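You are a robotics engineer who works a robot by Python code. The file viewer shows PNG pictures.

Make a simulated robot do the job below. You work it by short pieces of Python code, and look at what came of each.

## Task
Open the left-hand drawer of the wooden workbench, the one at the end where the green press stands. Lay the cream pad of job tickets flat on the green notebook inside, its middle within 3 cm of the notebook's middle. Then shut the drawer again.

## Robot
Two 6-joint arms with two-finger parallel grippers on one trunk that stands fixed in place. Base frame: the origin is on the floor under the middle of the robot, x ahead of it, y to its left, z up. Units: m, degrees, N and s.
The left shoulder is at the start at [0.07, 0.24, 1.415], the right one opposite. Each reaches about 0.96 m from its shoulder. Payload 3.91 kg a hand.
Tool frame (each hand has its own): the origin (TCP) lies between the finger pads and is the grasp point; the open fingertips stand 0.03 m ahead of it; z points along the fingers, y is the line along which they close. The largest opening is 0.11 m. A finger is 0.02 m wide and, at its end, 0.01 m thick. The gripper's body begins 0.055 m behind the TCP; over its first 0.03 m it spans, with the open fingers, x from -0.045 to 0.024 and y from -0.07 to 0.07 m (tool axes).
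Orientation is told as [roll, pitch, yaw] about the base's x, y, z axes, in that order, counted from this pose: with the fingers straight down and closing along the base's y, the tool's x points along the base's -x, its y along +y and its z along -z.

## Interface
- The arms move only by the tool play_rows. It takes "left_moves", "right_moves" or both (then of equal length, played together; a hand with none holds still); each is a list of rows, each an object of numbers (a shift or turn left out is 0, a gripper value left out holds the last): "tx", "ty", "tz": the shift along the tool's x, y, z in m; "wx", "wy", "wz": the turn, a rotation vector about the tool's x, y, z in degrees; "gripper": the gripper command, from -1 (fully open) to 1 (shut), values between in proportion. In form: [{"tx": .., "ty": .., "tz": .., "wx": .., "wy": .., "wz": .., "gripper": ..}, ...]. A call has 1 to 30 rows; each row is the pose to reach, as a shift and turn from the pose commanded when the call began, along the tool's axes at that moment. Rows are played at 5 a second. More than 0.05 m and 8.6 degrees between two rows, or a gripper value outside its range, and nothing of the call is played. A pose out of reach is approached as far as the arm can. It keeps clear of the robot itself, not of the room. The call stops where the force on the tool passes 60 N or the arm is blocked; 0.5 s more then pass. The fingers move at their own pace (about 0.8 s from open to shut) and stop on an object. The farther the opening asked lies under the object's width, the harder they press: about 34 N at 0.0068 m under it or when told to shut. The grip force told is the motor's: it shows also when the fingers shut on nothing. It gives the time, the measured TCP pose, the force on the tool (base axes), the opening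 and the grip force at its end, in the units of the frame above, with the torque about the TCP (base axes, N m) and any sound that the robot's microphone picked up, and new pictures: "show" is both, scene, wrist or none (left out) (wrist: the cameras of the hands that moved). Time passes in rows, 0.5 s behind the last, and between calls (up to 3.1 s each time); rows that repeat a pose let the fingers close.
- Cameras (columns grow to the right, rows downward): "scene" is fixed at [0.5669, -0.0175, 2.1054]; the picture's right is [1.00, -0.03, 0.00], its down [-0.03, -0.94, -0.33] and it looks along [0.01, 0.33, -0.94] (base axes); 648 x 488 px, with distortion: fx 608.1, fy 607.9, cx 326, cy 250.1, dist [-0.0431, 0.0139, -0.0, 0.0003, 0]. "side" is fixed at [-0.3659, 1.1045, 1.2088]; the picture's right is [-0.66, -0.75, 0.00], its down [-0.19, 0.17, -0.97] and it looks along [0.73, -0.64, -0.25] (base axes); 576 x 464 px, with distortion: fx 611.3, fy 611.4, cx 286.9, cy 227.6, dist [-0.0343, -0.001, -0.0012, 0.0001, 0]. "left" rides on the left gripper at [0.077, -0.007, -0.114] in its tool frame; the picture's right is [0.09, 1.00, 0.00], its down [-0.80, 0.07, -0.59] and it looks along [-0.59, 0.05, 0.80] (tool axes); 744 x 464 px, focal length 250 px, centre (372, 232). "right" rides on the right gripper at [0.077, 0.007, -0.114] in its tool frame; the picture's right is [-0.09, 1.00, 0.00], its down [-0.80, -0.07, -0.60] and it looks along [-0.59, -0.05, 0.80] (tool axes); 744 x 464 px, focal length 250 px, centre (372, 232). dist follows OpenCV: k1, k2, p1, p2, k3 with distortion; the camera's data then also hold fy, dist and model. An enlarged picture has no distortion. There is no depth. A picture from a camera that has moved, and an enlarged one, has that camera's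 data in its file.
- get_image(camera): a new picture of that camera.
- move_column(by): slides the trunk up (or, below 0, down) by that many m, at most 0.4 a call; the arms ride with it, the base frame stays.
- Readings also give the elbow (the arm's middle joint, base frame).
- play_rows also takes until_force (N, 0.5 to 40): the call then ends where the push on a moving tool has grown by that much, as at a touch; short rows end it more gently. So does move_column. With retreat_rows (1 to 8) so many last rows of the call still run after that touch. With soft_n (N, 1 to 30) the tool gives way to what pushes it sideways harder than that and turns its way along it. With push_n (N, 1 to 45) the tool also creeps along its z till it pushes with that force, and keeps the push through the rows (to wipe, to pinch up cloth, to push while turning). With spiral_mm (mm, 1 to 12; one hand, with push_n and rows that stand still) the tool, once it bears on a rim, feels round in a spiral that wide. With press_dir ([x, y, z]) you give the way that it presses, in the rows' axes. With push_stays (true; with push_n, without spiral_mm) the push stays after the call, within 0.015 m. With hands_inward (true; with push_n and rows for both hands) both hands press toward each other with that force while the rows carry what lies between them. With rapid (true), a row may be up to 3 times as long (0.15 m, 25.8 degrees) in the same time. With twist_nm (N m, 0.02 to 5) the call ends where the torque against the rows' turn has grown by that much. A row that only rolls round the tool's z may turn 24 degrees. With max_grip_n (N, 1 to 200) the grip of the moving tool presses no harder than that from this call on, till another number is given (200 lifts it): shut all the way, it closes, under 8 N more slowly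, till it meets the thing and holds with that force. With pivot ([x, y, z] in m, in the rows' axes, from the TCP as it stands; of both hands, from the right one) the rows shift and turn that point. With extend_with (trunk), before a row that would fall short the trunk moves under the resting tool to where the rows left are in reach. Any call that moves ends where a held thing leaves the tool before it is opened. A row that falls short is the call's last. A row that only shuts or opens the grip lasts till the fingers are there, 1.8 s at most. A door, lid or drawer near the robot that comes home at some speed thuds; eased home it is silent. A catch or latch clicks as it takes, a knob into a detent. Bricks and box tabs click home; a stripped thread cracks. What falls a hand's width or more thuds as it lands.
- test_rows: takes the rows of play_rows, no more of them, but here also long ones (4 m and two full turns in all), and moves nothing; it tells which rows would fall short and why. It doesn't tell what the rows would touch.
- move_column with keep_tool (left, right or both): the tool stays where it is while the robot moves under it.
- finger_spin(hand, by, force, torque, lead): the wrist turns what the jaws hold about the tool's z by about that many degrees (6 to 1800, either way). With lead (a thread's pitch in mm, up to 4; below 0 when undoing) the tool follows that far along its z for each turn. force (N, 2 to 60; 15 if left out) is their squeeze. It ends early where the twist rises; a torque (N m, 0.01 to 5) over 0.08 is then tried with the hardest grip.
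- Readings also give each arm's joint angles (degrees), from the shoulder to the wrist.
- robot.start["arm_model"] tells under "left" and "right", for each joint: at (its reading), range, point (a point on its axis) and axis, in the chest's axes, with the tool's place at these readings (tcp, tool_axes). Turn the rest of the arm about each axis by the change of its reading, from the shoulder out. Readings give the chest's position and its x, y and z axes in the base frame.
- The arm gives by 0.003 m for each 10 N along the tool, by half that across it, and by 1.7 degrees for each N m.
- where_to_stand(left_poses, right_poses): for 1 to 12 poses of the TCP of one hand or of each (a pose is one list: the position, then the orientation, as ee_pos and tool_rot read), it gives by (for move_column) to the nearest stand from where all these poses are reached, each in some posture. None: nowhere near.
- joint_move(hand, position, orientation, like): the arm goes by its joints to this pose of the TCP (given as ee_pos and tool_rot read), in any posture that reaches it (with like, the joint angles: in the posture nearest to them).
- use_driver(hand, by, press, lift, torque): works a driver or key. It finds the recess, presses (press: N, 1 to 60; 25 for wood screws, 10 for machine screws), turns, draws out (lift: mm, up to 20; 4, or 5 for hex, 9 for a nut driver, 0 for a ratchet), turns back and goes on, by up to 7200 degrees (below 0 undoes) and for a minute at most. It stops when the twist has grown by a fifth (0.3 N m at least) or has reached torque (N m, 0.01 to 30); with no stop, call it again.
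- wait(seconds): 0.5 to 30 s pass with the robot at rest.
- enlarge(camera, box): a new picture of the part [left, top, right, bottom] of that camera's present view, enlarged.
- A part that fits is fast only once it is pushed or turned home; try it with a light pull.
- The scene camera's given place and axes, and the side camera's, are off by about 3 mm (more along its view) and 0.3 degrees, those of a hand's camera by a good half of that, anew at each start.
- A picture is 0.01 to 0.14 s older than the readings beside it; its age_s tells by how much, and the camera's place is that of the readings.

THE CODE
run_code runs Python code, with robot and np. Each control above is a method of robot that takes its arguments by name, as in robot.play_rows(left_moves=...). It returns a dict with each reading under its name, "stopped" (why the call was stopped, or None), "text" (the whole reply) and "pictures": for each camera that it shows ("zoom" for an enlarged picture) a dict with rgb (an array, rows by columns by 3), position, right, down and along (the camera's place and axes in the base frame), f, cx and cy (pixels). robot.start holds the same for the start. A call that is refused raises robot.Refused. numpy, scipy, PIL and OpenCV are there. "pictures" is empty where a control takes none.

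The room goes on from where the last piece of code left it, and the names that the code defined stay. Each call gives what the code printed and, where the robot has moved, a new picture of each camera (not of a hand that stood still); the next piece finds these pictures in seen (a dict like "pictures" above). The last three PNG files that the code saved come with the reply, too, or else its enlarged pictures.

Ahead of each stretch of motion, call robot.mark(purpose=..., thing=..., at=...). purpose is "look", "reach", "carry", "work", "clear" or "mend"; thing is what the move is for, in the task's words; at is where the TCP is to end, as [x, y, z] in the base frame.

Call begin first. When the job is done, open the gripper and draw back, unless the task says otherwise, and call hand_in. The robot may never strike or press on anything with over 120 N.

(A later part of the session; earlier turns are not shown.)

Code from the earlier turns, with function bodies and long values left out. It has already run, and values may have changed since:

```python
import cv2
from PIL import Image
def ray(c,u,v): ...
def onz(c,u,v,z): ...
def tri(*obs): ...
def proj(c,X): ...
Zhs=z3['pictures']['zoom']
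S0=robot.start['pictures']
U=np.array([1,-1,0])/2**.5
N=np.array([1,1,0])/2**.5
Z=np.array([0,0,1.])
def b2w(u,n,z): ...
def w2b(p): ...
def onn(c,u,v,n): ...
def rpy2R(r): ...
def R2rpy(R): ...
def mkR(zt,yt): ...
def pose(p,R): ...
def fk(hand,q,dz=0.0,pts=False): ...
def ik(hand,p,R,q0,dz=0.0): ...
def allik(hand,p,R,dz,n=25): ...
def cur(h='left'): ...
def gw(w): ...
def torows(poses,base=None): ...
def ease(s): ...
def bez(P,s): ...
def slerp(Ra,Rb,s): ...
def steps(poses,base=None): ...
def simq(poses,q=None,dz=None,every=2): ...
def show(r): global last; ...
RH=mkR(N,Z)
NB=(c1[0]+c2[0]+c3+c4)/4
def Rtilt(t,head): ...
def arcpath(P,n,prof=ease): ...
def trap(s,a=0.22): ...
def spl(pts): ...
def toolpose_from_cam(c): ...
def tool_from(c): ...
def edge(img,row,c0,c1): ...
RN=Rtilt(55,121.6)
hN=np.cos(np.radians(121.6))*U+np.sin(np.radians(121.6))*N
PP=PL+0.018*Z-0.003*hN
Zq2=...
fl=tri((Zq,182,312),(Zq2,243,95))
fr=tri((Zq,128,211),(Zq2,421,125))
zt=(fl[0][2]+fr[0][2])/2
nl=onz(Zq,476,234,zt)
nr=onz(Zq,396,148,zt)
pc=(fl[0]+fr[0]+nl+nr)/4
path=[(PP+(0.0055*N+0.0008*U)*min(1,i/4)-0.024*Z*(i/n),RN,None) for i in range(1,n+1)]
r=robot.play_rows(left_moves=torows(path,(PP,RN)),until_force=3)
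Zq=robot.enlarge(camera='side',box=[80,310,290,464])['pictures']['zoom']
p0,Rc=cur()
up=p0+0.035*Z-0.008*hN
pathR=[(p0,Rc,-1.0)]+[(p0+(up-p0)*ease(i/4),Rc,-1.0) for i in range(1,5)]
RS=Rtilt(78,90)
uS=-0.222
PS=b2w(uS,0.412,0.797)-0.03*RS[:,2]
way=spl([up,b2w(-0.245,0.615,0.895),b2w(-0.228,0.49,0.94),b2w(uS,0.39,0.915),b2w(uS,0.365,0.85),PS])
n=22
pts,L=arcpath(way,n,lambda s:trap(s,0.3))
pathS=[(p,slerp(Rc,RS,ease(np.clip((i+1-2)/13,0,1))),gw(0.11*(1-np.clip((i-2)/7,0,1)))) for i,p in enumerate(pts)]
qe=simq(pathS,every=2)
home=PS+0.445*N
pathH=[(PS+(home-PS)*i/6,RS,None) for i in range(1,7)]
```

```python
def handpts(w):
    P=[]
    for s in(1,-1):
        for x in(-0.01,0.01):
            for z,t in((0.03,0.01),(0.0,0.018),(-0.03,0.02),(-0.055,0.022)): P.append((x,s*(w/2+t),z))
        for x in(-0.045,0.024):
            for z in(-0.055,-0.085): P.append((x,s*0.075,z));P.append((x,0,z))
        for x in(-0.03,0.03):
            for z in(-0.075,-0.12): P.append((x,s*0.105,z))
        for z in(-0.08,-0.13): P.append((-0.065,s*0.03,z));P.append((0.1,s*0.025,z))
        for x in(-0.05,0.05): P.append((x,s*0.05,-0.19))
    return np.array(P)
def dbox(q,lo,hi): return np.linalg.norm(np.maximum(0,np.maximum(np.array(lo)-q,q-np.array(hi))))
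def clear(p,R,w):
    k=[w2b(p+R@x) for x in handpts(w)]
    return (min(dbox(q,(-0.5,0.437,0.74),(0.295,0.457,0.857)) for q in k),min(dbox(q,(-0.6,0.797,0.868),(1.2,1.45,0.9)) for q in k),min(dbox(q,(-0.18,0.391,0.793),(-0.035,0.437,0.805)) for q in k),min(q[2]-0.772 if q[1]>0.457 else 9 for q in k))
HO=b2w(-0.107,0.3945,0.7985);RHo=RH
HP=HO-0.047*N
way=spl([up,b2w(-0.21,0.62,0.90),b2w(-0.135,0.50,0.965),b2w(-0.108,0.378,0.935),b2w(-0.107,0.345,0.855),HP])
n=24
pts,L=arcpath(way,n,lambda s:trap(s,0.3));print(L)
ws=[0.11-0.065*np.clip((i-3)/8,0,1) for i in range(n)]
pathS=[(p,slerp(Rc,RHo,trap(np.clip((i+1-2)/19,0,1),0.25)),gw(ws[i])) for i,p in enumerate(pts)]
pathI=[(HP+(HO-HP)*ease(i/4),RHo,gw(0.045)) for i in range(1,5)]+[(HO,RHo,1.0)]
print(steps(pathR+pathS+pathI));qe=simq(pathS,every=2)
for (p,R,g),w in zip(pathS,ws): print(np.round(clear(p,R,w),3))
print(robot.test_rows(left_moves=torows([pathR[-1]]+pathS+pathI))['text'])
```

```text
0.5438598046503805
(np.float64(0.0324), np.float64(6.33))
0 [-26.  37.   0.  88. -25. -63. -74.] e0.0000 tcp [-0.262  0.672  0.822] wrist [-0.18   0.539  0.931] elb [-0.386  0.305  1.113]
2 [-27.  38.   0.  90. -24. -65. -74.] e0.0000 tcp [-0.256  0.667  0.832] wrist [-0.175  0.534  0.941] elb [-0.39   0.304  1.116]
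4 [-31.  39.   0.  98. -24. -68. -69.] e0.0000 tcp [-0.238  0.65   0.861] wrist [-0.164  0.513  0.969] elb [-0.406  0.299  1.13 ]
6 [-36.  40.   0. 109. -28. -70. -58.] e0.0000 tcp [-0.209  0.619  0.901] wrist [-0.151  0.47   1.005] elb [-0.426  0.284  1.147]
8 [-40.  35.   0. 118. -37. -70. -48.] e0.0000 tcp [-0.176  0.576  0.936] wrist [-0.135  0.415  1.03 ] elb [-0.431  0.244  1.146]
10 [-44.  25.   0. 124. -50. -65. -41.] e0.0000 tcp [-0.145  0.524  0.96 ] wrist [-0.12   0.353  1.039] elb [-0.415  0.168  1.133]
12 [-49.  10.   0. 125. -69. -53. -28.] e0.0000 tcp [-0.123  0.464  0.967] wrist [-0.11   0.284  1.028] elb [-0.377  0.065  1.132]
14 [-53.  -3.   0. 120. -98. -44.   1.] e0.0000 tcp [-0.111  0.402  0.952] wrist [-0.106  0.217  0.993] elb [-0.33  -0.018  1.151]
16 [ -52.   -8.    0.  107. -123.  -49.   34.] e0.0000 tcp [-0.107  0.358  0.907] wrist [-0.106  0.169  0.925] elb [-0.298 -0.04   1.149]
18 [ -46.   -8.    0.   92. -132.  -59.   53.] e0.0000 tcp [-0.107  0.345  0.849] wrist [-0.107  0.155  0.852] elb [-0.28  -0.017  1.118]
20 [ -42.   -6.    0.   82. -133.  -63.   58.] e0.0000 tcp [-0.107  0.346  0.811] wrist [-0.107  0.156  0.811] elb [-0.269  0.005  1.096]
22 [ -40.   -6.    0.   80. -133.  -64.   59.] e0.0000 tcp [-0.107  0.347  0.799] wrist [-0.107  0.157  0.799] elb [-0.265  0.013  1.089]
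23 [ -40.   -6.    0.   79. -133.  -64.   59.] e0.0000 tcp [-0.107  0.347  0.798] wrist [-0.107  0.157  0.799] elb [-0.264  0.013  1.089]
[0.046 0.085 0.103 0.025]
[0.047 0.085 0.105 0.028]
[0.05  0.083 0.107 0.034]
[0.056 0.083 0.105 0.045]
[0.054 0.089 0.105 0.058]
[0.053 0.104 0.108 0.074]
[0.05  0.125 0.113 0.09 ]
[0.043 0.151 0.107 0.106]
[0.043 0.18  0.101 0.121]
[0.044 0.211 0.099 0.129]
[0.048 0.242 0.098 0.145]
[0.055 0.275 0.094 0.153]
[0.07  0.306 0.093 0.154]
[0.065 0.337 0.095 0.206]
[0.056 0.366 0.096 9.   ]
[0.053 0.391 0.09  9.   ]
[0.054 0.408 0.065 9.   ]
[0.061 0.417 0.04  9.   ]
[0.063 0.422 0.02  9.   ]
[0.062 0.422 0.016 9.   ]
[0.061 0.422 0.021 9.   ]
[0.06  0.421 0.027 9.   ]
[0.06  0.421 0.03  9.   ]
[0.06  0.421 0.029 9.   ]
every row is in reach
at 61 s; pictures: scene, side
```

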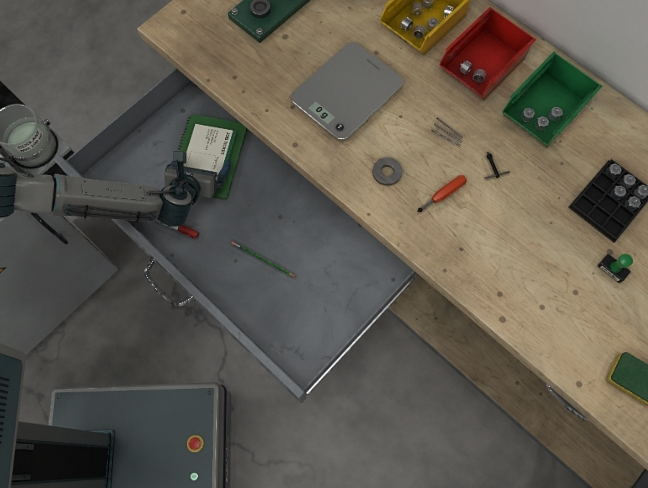

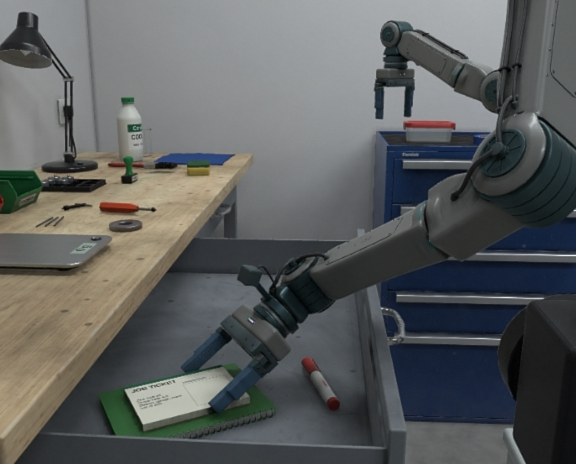

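```python
robot.mark(purpose='clear',thing='cream pad of job tickets',at=[float(x) for x in up])
r=robot.play_rows(left_moves=torows(pathR));show(r)
way=spl([up,b2w(-0.175,0.63,0.89),b2w(-0.10,0.51,0.96),b2w(-0.10,0.378,0.935),b2w(-0.107,0.343,0.855),HP])
n=24
pts,L=arcpath(way,n,lambda s:trap(s,0.3));print(L)
pathS=[(p,slerp(Rc,RHo,trap(np.clip((i+1-2)/19,0,1),0.25)),gw(ws[i])) for i,p in enumerate(pts)]
print(steps(pathS+pathI));qe=simq(pathS,every=3)
print(np.min([clear(p,R,w) for (p,R,g),w in zip(pathS,ws)],0))
tS=robot.test_rows(left_moves=torows(pathS+pathI,(up,Rc)))['text'];print(tS)
Zq=robot.enlarge(camera='side',box=[80,310,290,464])['pictures']['zoom']
```

```text
stopped None t 63.4 unz [-0.2666  0.67    0.8224] rot [-0.1, 55.0, -103.3] F [0.9, 0.7, -0.2] T [-0.03, -0.01, -0.04] w 0.1099 gf 0.1 q [-27.4, 37.9, 0.0, 88.9, -24.5, -63.5, -72.7] chest [0.0038, 0.0014, 1.4136]
0.566244244947819
(np.float64(0.0337), np.float64(6.33))
0 [-26.  37.   0.  88. -25. -63. -74.] e0.0000 tcp [-0.262  0.672  0.822] wrist [-0.18   0.539  0.931] elb [-0.385  0.305  1.113]
3 [-26.  37.   0.  92. -25. -66. -74.] e0.0000 tcp [-0.24   0.664  0.839] wrist [-0.16   0.53   0.947] elb [-0.385  0.301  1.111]
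6 [-30.  34.   0. 105. -30. -69. -64.] e0.0000 tcp [-0.178  0.632  0.888] wrist [-0.12   0.483  0.991] elb [-0.39   0.275  1.109]
9 [-35.  25.   0. 119. -44. -66. -52.] e0.0000 tcp [-0.122  0.567  0.939] wrist [-0.089  0.401  1.026] elb [-0.381  0.201  1.097]
12 [-44.   7.   0. 124. -69. -52. -33.] e0.0000 tcp [-0.095  0.474  0.964] wrist [-0.082  0.295  1.025] elb [-0.345  0.062  1.108]
15 [ -53.   -7.    0.  115. -112.  -44.   17.] e0.0000 tcp [-0.1    0.379  0.936] wrist [-0.098  0.192  0.966] elb [-0.304 -0.039  1.152]
18 [ -46.   -8.    0.   92. -132.  -59.   53.] e0.0000 tcp [-0.107  0.343  0.851] wrist [-0.107  0.153  0.854] elb [-0.28  -0.019  1.12 ]
21 [ -40.   -6.    0.   80. -133.  -64.   59.] e0.0000 tcp [-0.107  0.347  0.803] wrist [-0.107  0.157  0.803] elb [-0.266  0.01   1.091]
23 [ -40.   -6.    0.   79. -133.  -64.   59.] e0.0000 tcp [-0.107  0.347  0.798] wrist [-0.107  0.157  0.799] elb [-0.264  0.013  1.089]
[0.0339 0.0812 0.0177 0.0248]
every row is in reach
at 63 s; pictures: scene, left, side, 097_zoom.png
```

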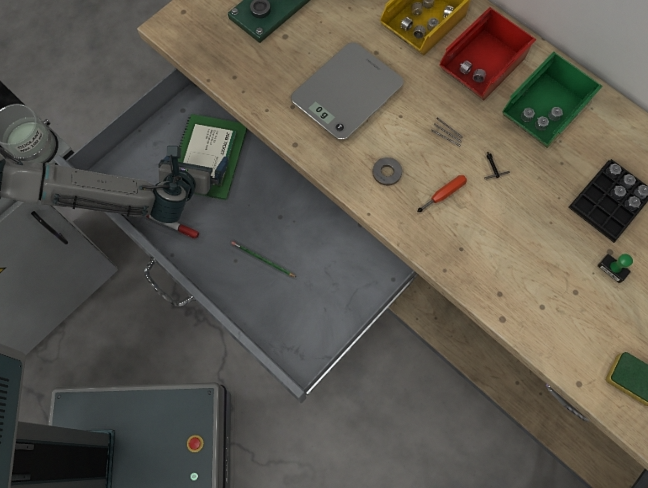

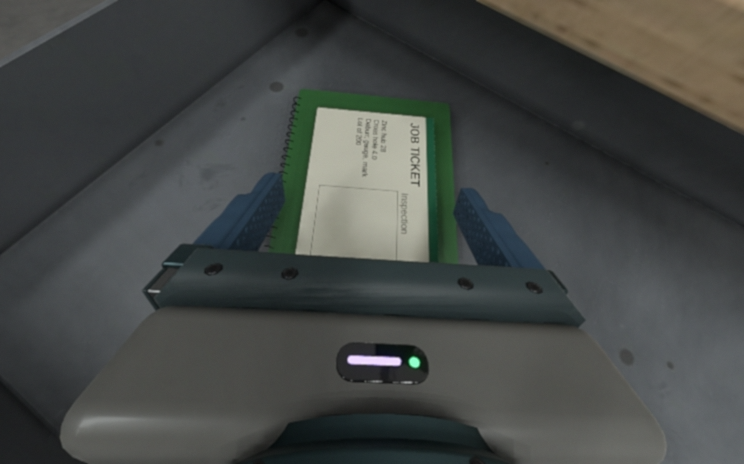

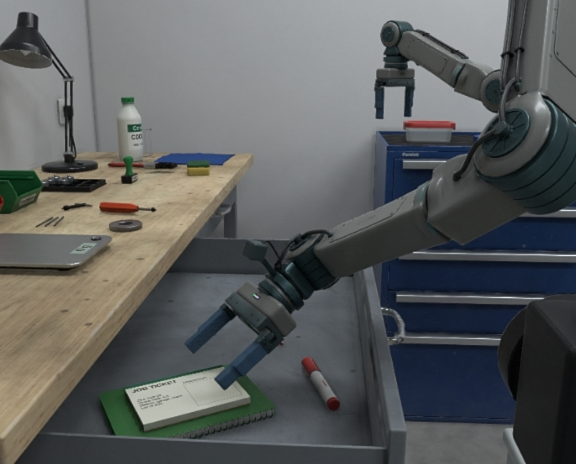

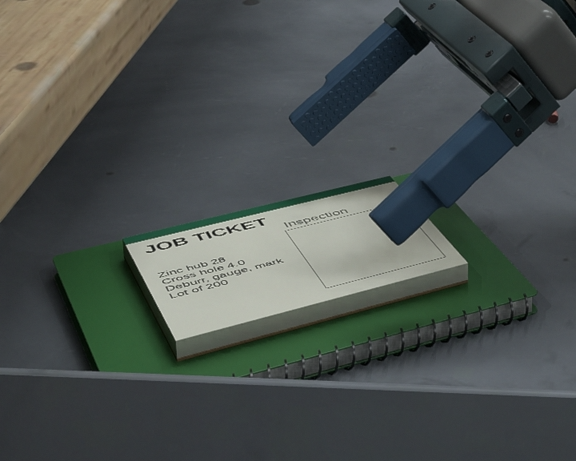

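```python
im=robot.get_image(camera='left')['pictures']['left'];base=tool_from(im);print(w2b(base[0]),R2rpy(base[1]))
base=((base[0]+cur()[0])/2,Rc)
robot.mark(purpose='reach',thing='handle of the left-hand drawer',at=[float(x) for x in HO])
r=robot.play_rows(left_moves=torows(pathS+pathI[:-1],base));show(r)
im=robot.get_image(camera='left')['pictures']['left'];b2=tool_from(im);print(w2b(b2[0]),R2rpy(b2[1]))
Zf=robot.enlarge(camera='scene',box=[140,100,280,210])['pictures']['zoom']
Zfs=robot.enlarge(camera='side',box=[80,310,290,464])['pictures']['zoom']
```

```text
[-0.2644  0.6682  0.8233] [  -0.2545   55.1595 -103.4748]
stopped None t 70.2 unz [-0.1059  0.3953  0.7975] rot [89.9, -0.1, -45.1] F [0.5, 0.6, -0.4] T [-0.04, -0.01, -0.02] w 0.0452 gf 0.1 q [-37.2, -2.3, 0.0, 80.3, -128.4, -61.4, 56.5] chest [0.001, -0.0006, 1.4131]
[-0.1046  0.3946  0.7982] [ 89.925   -0.0833 -45.0011]
at 70 s; pictures: scene, left, side, 102_zoom.png, 103_zoom.png
```

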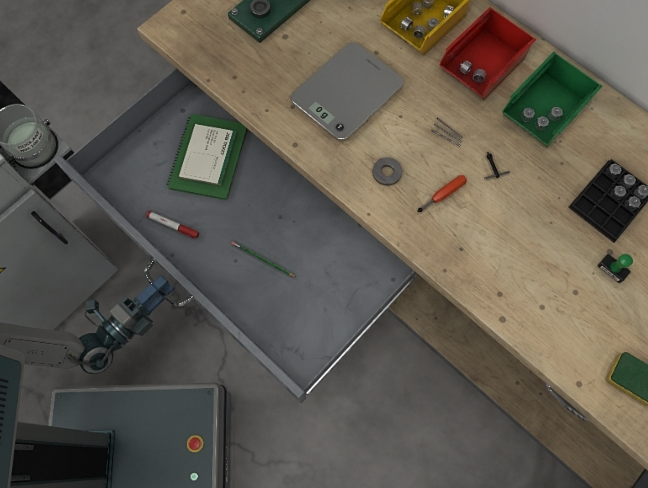

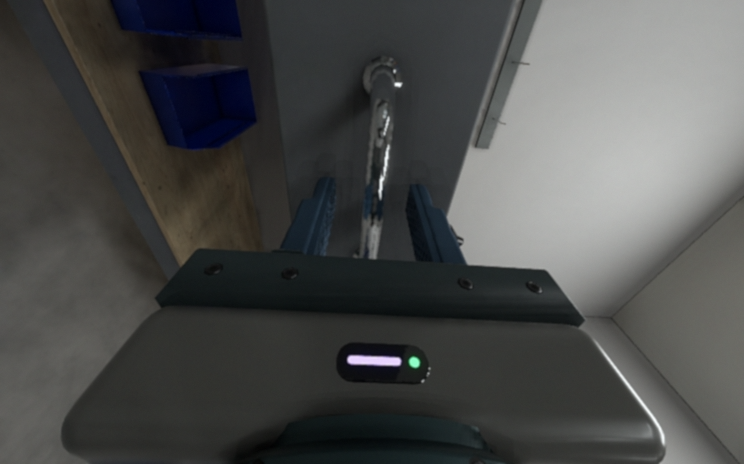

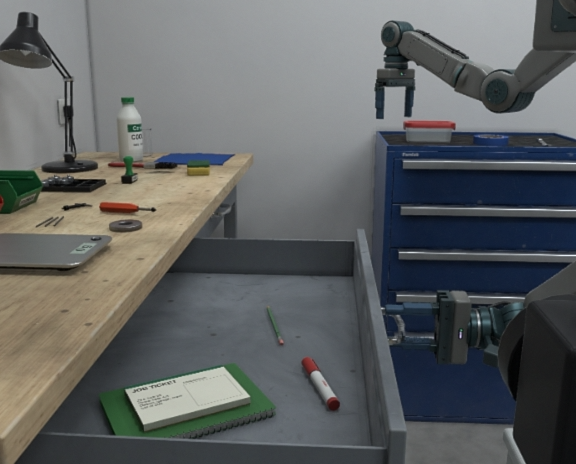

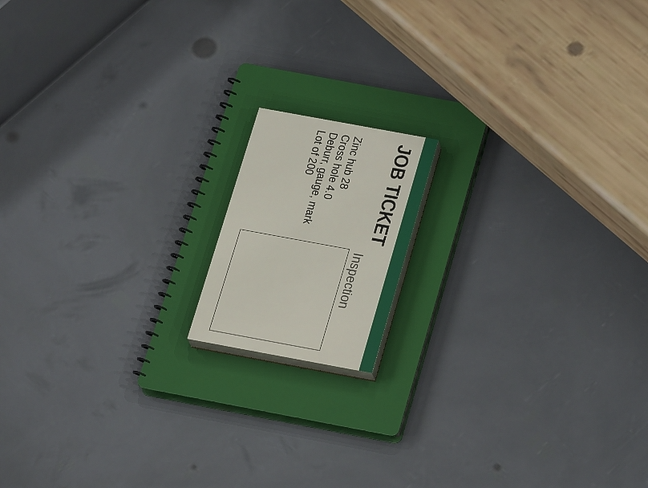

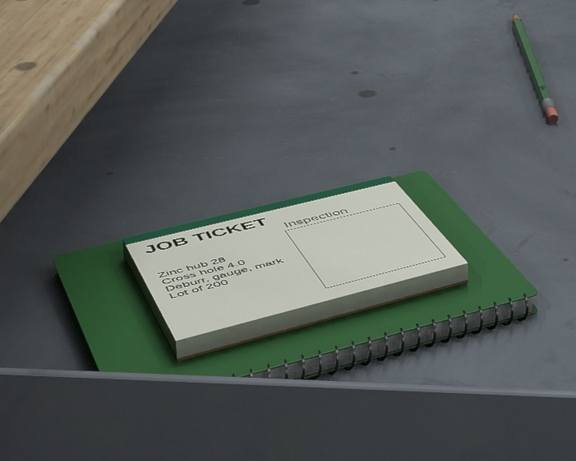

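```python
cs=[tri((Zf,*a),(Zfs,*b)) for a,b in (((259,107),(177,341)),((436,139),(123,240)),((373,372),(391,176)),((188,339),(468,263)))]
for c in cs: print(w2b(c[0]),c[1])
pc=np.mean([c[0] for c in cs],0);off=w2b(pc-NB);print('offset',off)
assert np.hypot(off[0],off[1])<0.015
r=robot.play_rows(left_moves=[dict(gripper=1.0)]);show(r)
p0,Rc=cur();tgt=p0+0.394*N
if 0.008<r['left_width']<0.015 and np.linalg.norm(r['left_ft_force'])<20:
    robot.mark(purpose='work',thing='left-hand drawer',at=[float(x) for x in p0+0.414*N])
    n=26
    path=[(p0+(tgt-p0)*trap(i/n,0.3),Rc,None) for i in range(1,n+1)]
    r=robot.play_rows(left_moves=torows(path),soft_n=10);show(r)
```

```text
[-0.3764  0.7494  0.7735] [0.0008, 0.0008]
[-0.288   0.8042  0.7732] [0.0007, 0.0007]
[-0.2085  0.6789  0.7728] [0.001, 0.001]
[-0.2978  0.6236  0.7728] [0.0002, 0.0002]
offset [ 0.0019 -0.0012  0.0127]
stopped None t 71.1 unz [-0.1058  0.3963  0.798 ] rot [90.0, -0.1, -45.1] F [0.7, -0.6, 1.5] T [0.02, -0.09, 0.03] w 0.0114 gf 33.9 q [-37.2, -2.3, 0.0, 80.4, -128.3, -61.3, 56.4] chest [0.0011, -0.0006, 1.4132]
stopped None t 76.7 unz [-0.1052  0.7896  0.7977] rot [90.4, -0.1, -45.1] F [0.2, -6.0, -0.1] T [0.18, -0.06, -0.04] w 0.0114 gf 34.5 q [0.7, 22.7, 0.0, 47.0, -113.6, -45.3, 62.2] chest [0.004, 0.0002, 1.4134]
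at 77 s; pictures: scene, left, side
```

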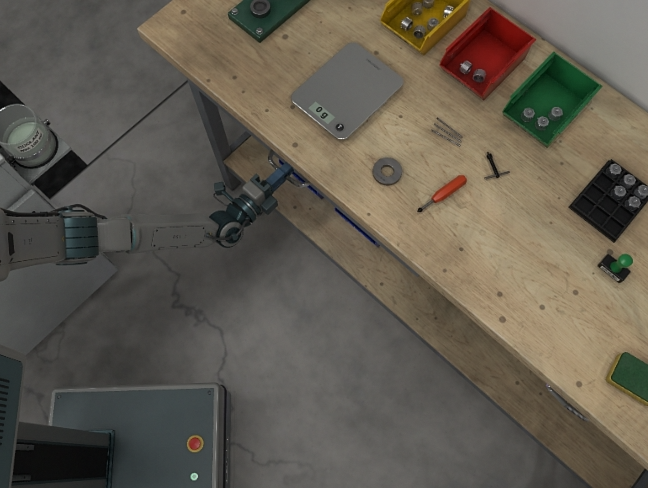

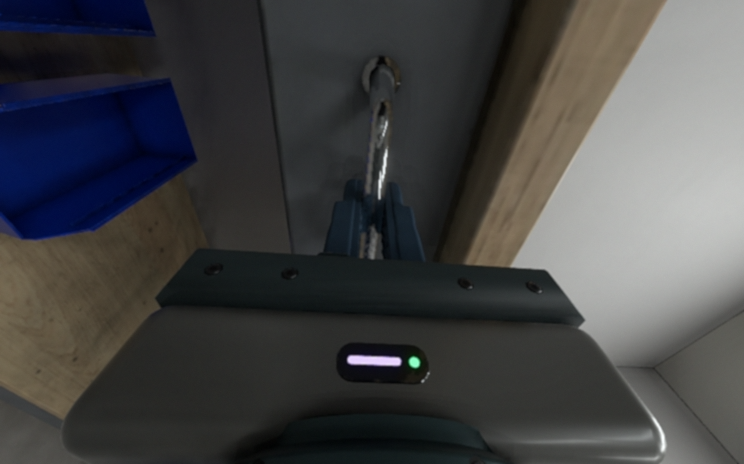

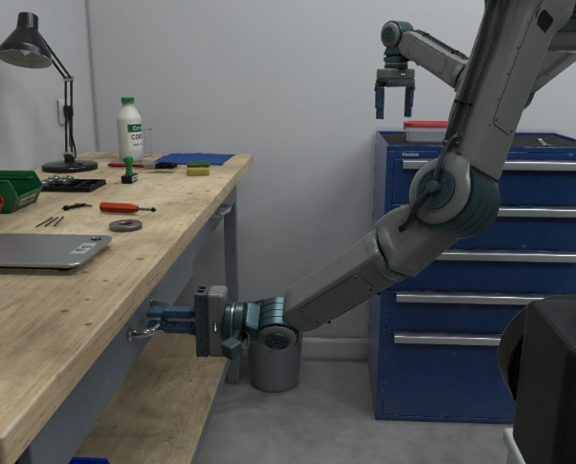

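```python
p0,Rc=cur();n=8
path=[(p0+0.032*N*i/n,Rc,None) for i in range(1,n+1)]
r=robot.play_rows(left_moves=torows(path),until_force=10);show(r)
Ze=robot.enlarge(camera='side',box=[80,270,200,370])['pictures']['zoom']
```

```text
stopped stopped in row 8 (left hand): the force on the tool changed by as much as was asked; the commanded pose now lies on the row's line, as far along as the tool got t 78.8 unz [-0.1061  0.8118  0.7989] rot [90.2, -0.2, -45.0] F [0.3, -6.1, 1.4] T [-0.06, 0.07, -0.11] w 0.0114 gf 34.2 q [4.4, 23.3, 0.0, 41.9, -116.1, -44.6, 65.1] chest [0.0037, 0.0006, 1.4135]
at 79 s; pictures: scene, left, side, 109_zoom.png
```

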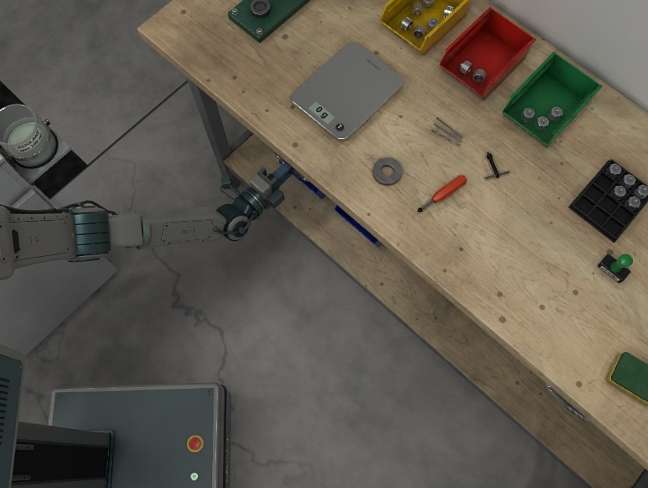

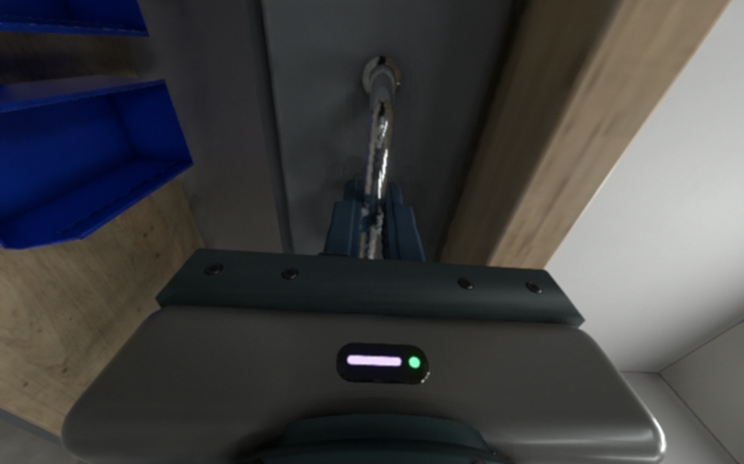

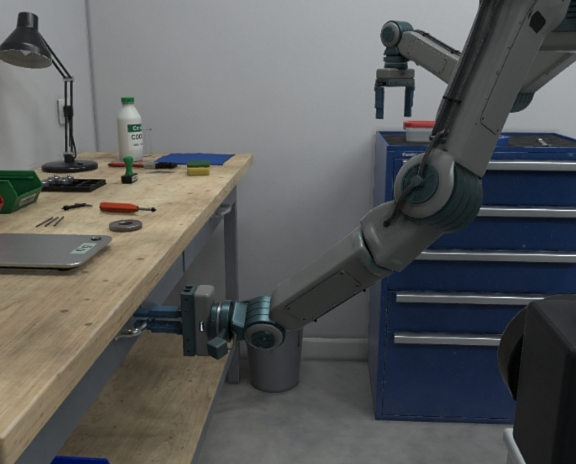

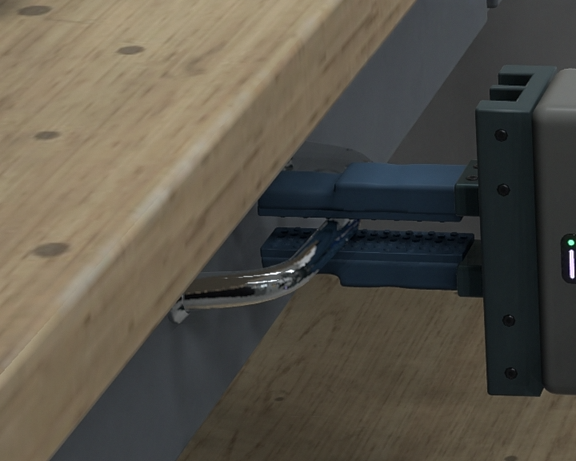

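```python
p0,Rc=cur();end=p0-0.17*N+0.03*Z;n=10
path=[(p0,Rc,gw(0.045))]+[(bez([p0,p0-0.11*N,end],ease(i/n)),Rc,gw(0.045 if i<5 else 0.11)) for i in range(1,n+1)]
robot.mark(purpose='clear',thing='handle of the left-hand drawer',at=[float(x) for x in end])
r=robot.play_rows(left_moves=torows(path));show(r)
Ze=robot.enlarge(camera='side',box=[80,270,200,370])['pictures']['zoom']
a=cv2.cvtColor(Zhs['rgb'],cv2.COLOR_RGB2GRAY).astype(np.float32)[130:330,160:390];b=cv2.cvtColor(Ze['rgb'],cv2.COLOR_RGB2GRAY).astype(np.float32)[130:330,160:390]
Image.fromarray(np.hstack([Zhs['rgb'],Ze['rgb']])).save('cmp.png')
d=np.abs(cv2.GaussianBlur(seen['scene']['rgb'].astype(np.float32),(0,0),1)-cv2.GaussianBlur(S0['scene']['rgb'].astype(np.float32),(0,0),1)).max(2)
Image.fromarray(np.clip(d*4,0,255).astype(np.uint8)).save('diff.png')
```

```text
stopped None t 82.3 unz [-0.107   0.6435  0.8295] rot [89.9, -0.2, -44.8] F [-0.5, -0.5, -0.3] T [-0.03, -0.02, 0.01] w 0.1097 gf 0.0 q [-20.5, 17.6, 0.0, 77.1, -102.6, -50.3, 44.9] chest [0.0037, 0.0011, 1.4129]
at 82 s; pictures: scene, left, side, cmp.png, diff.png
```

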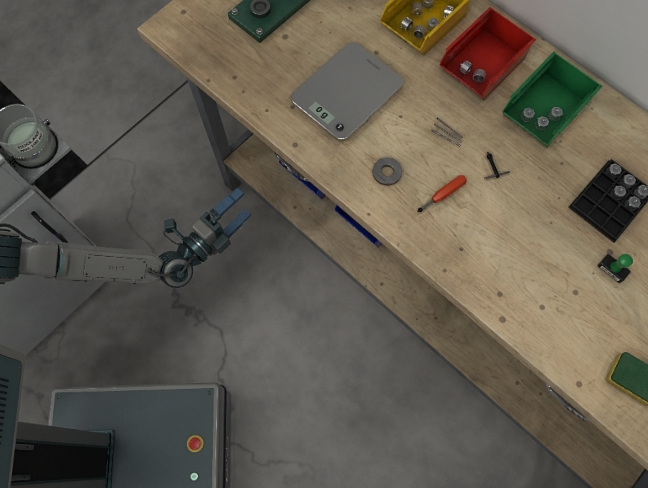

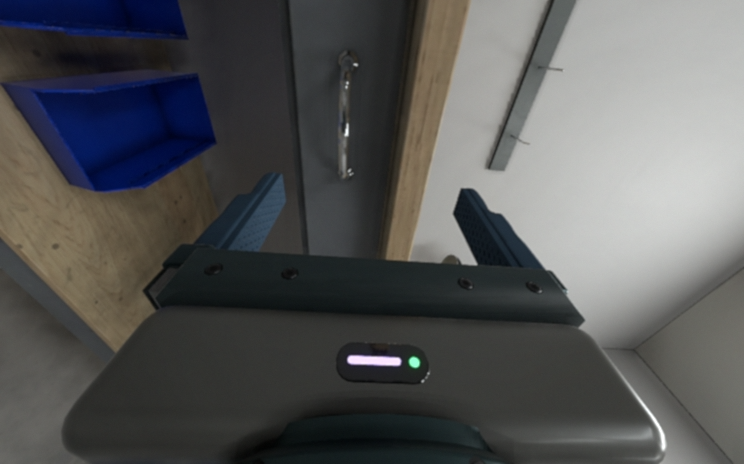

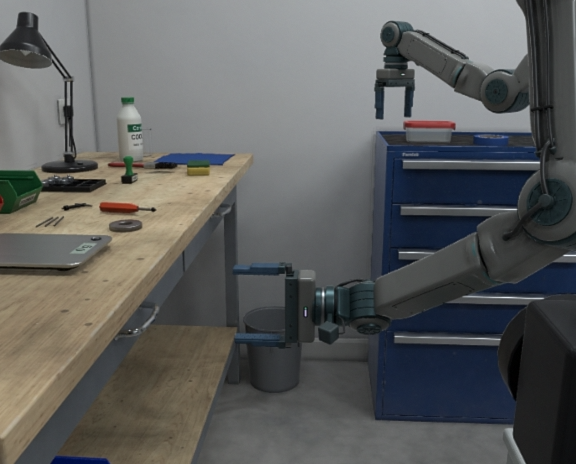

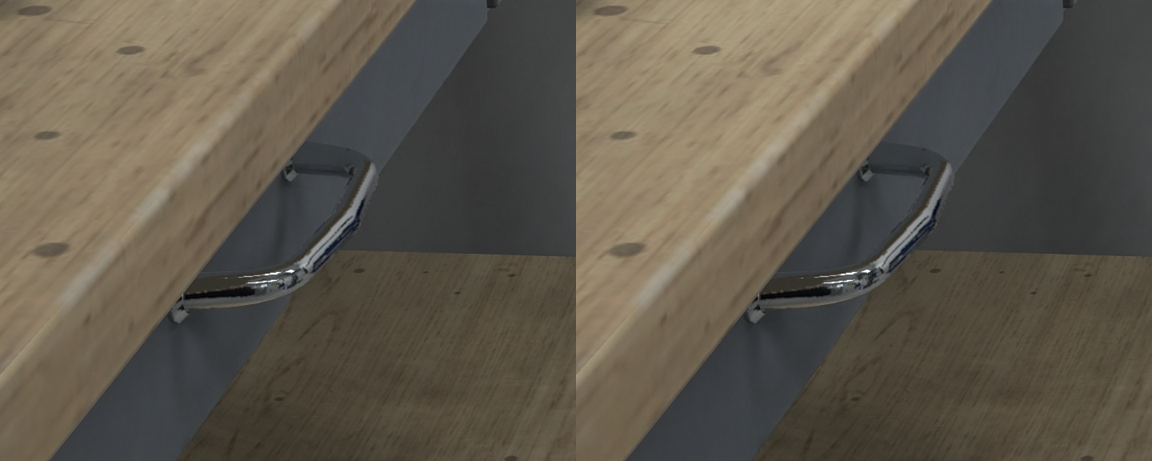

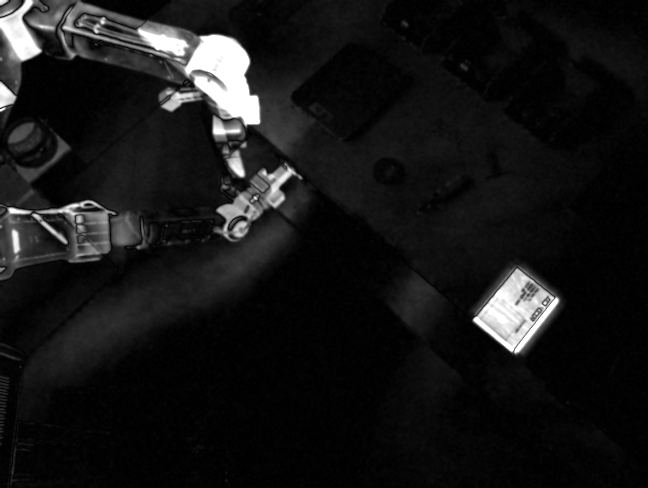

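Request:
hand_in()

```text
Handed in.
```

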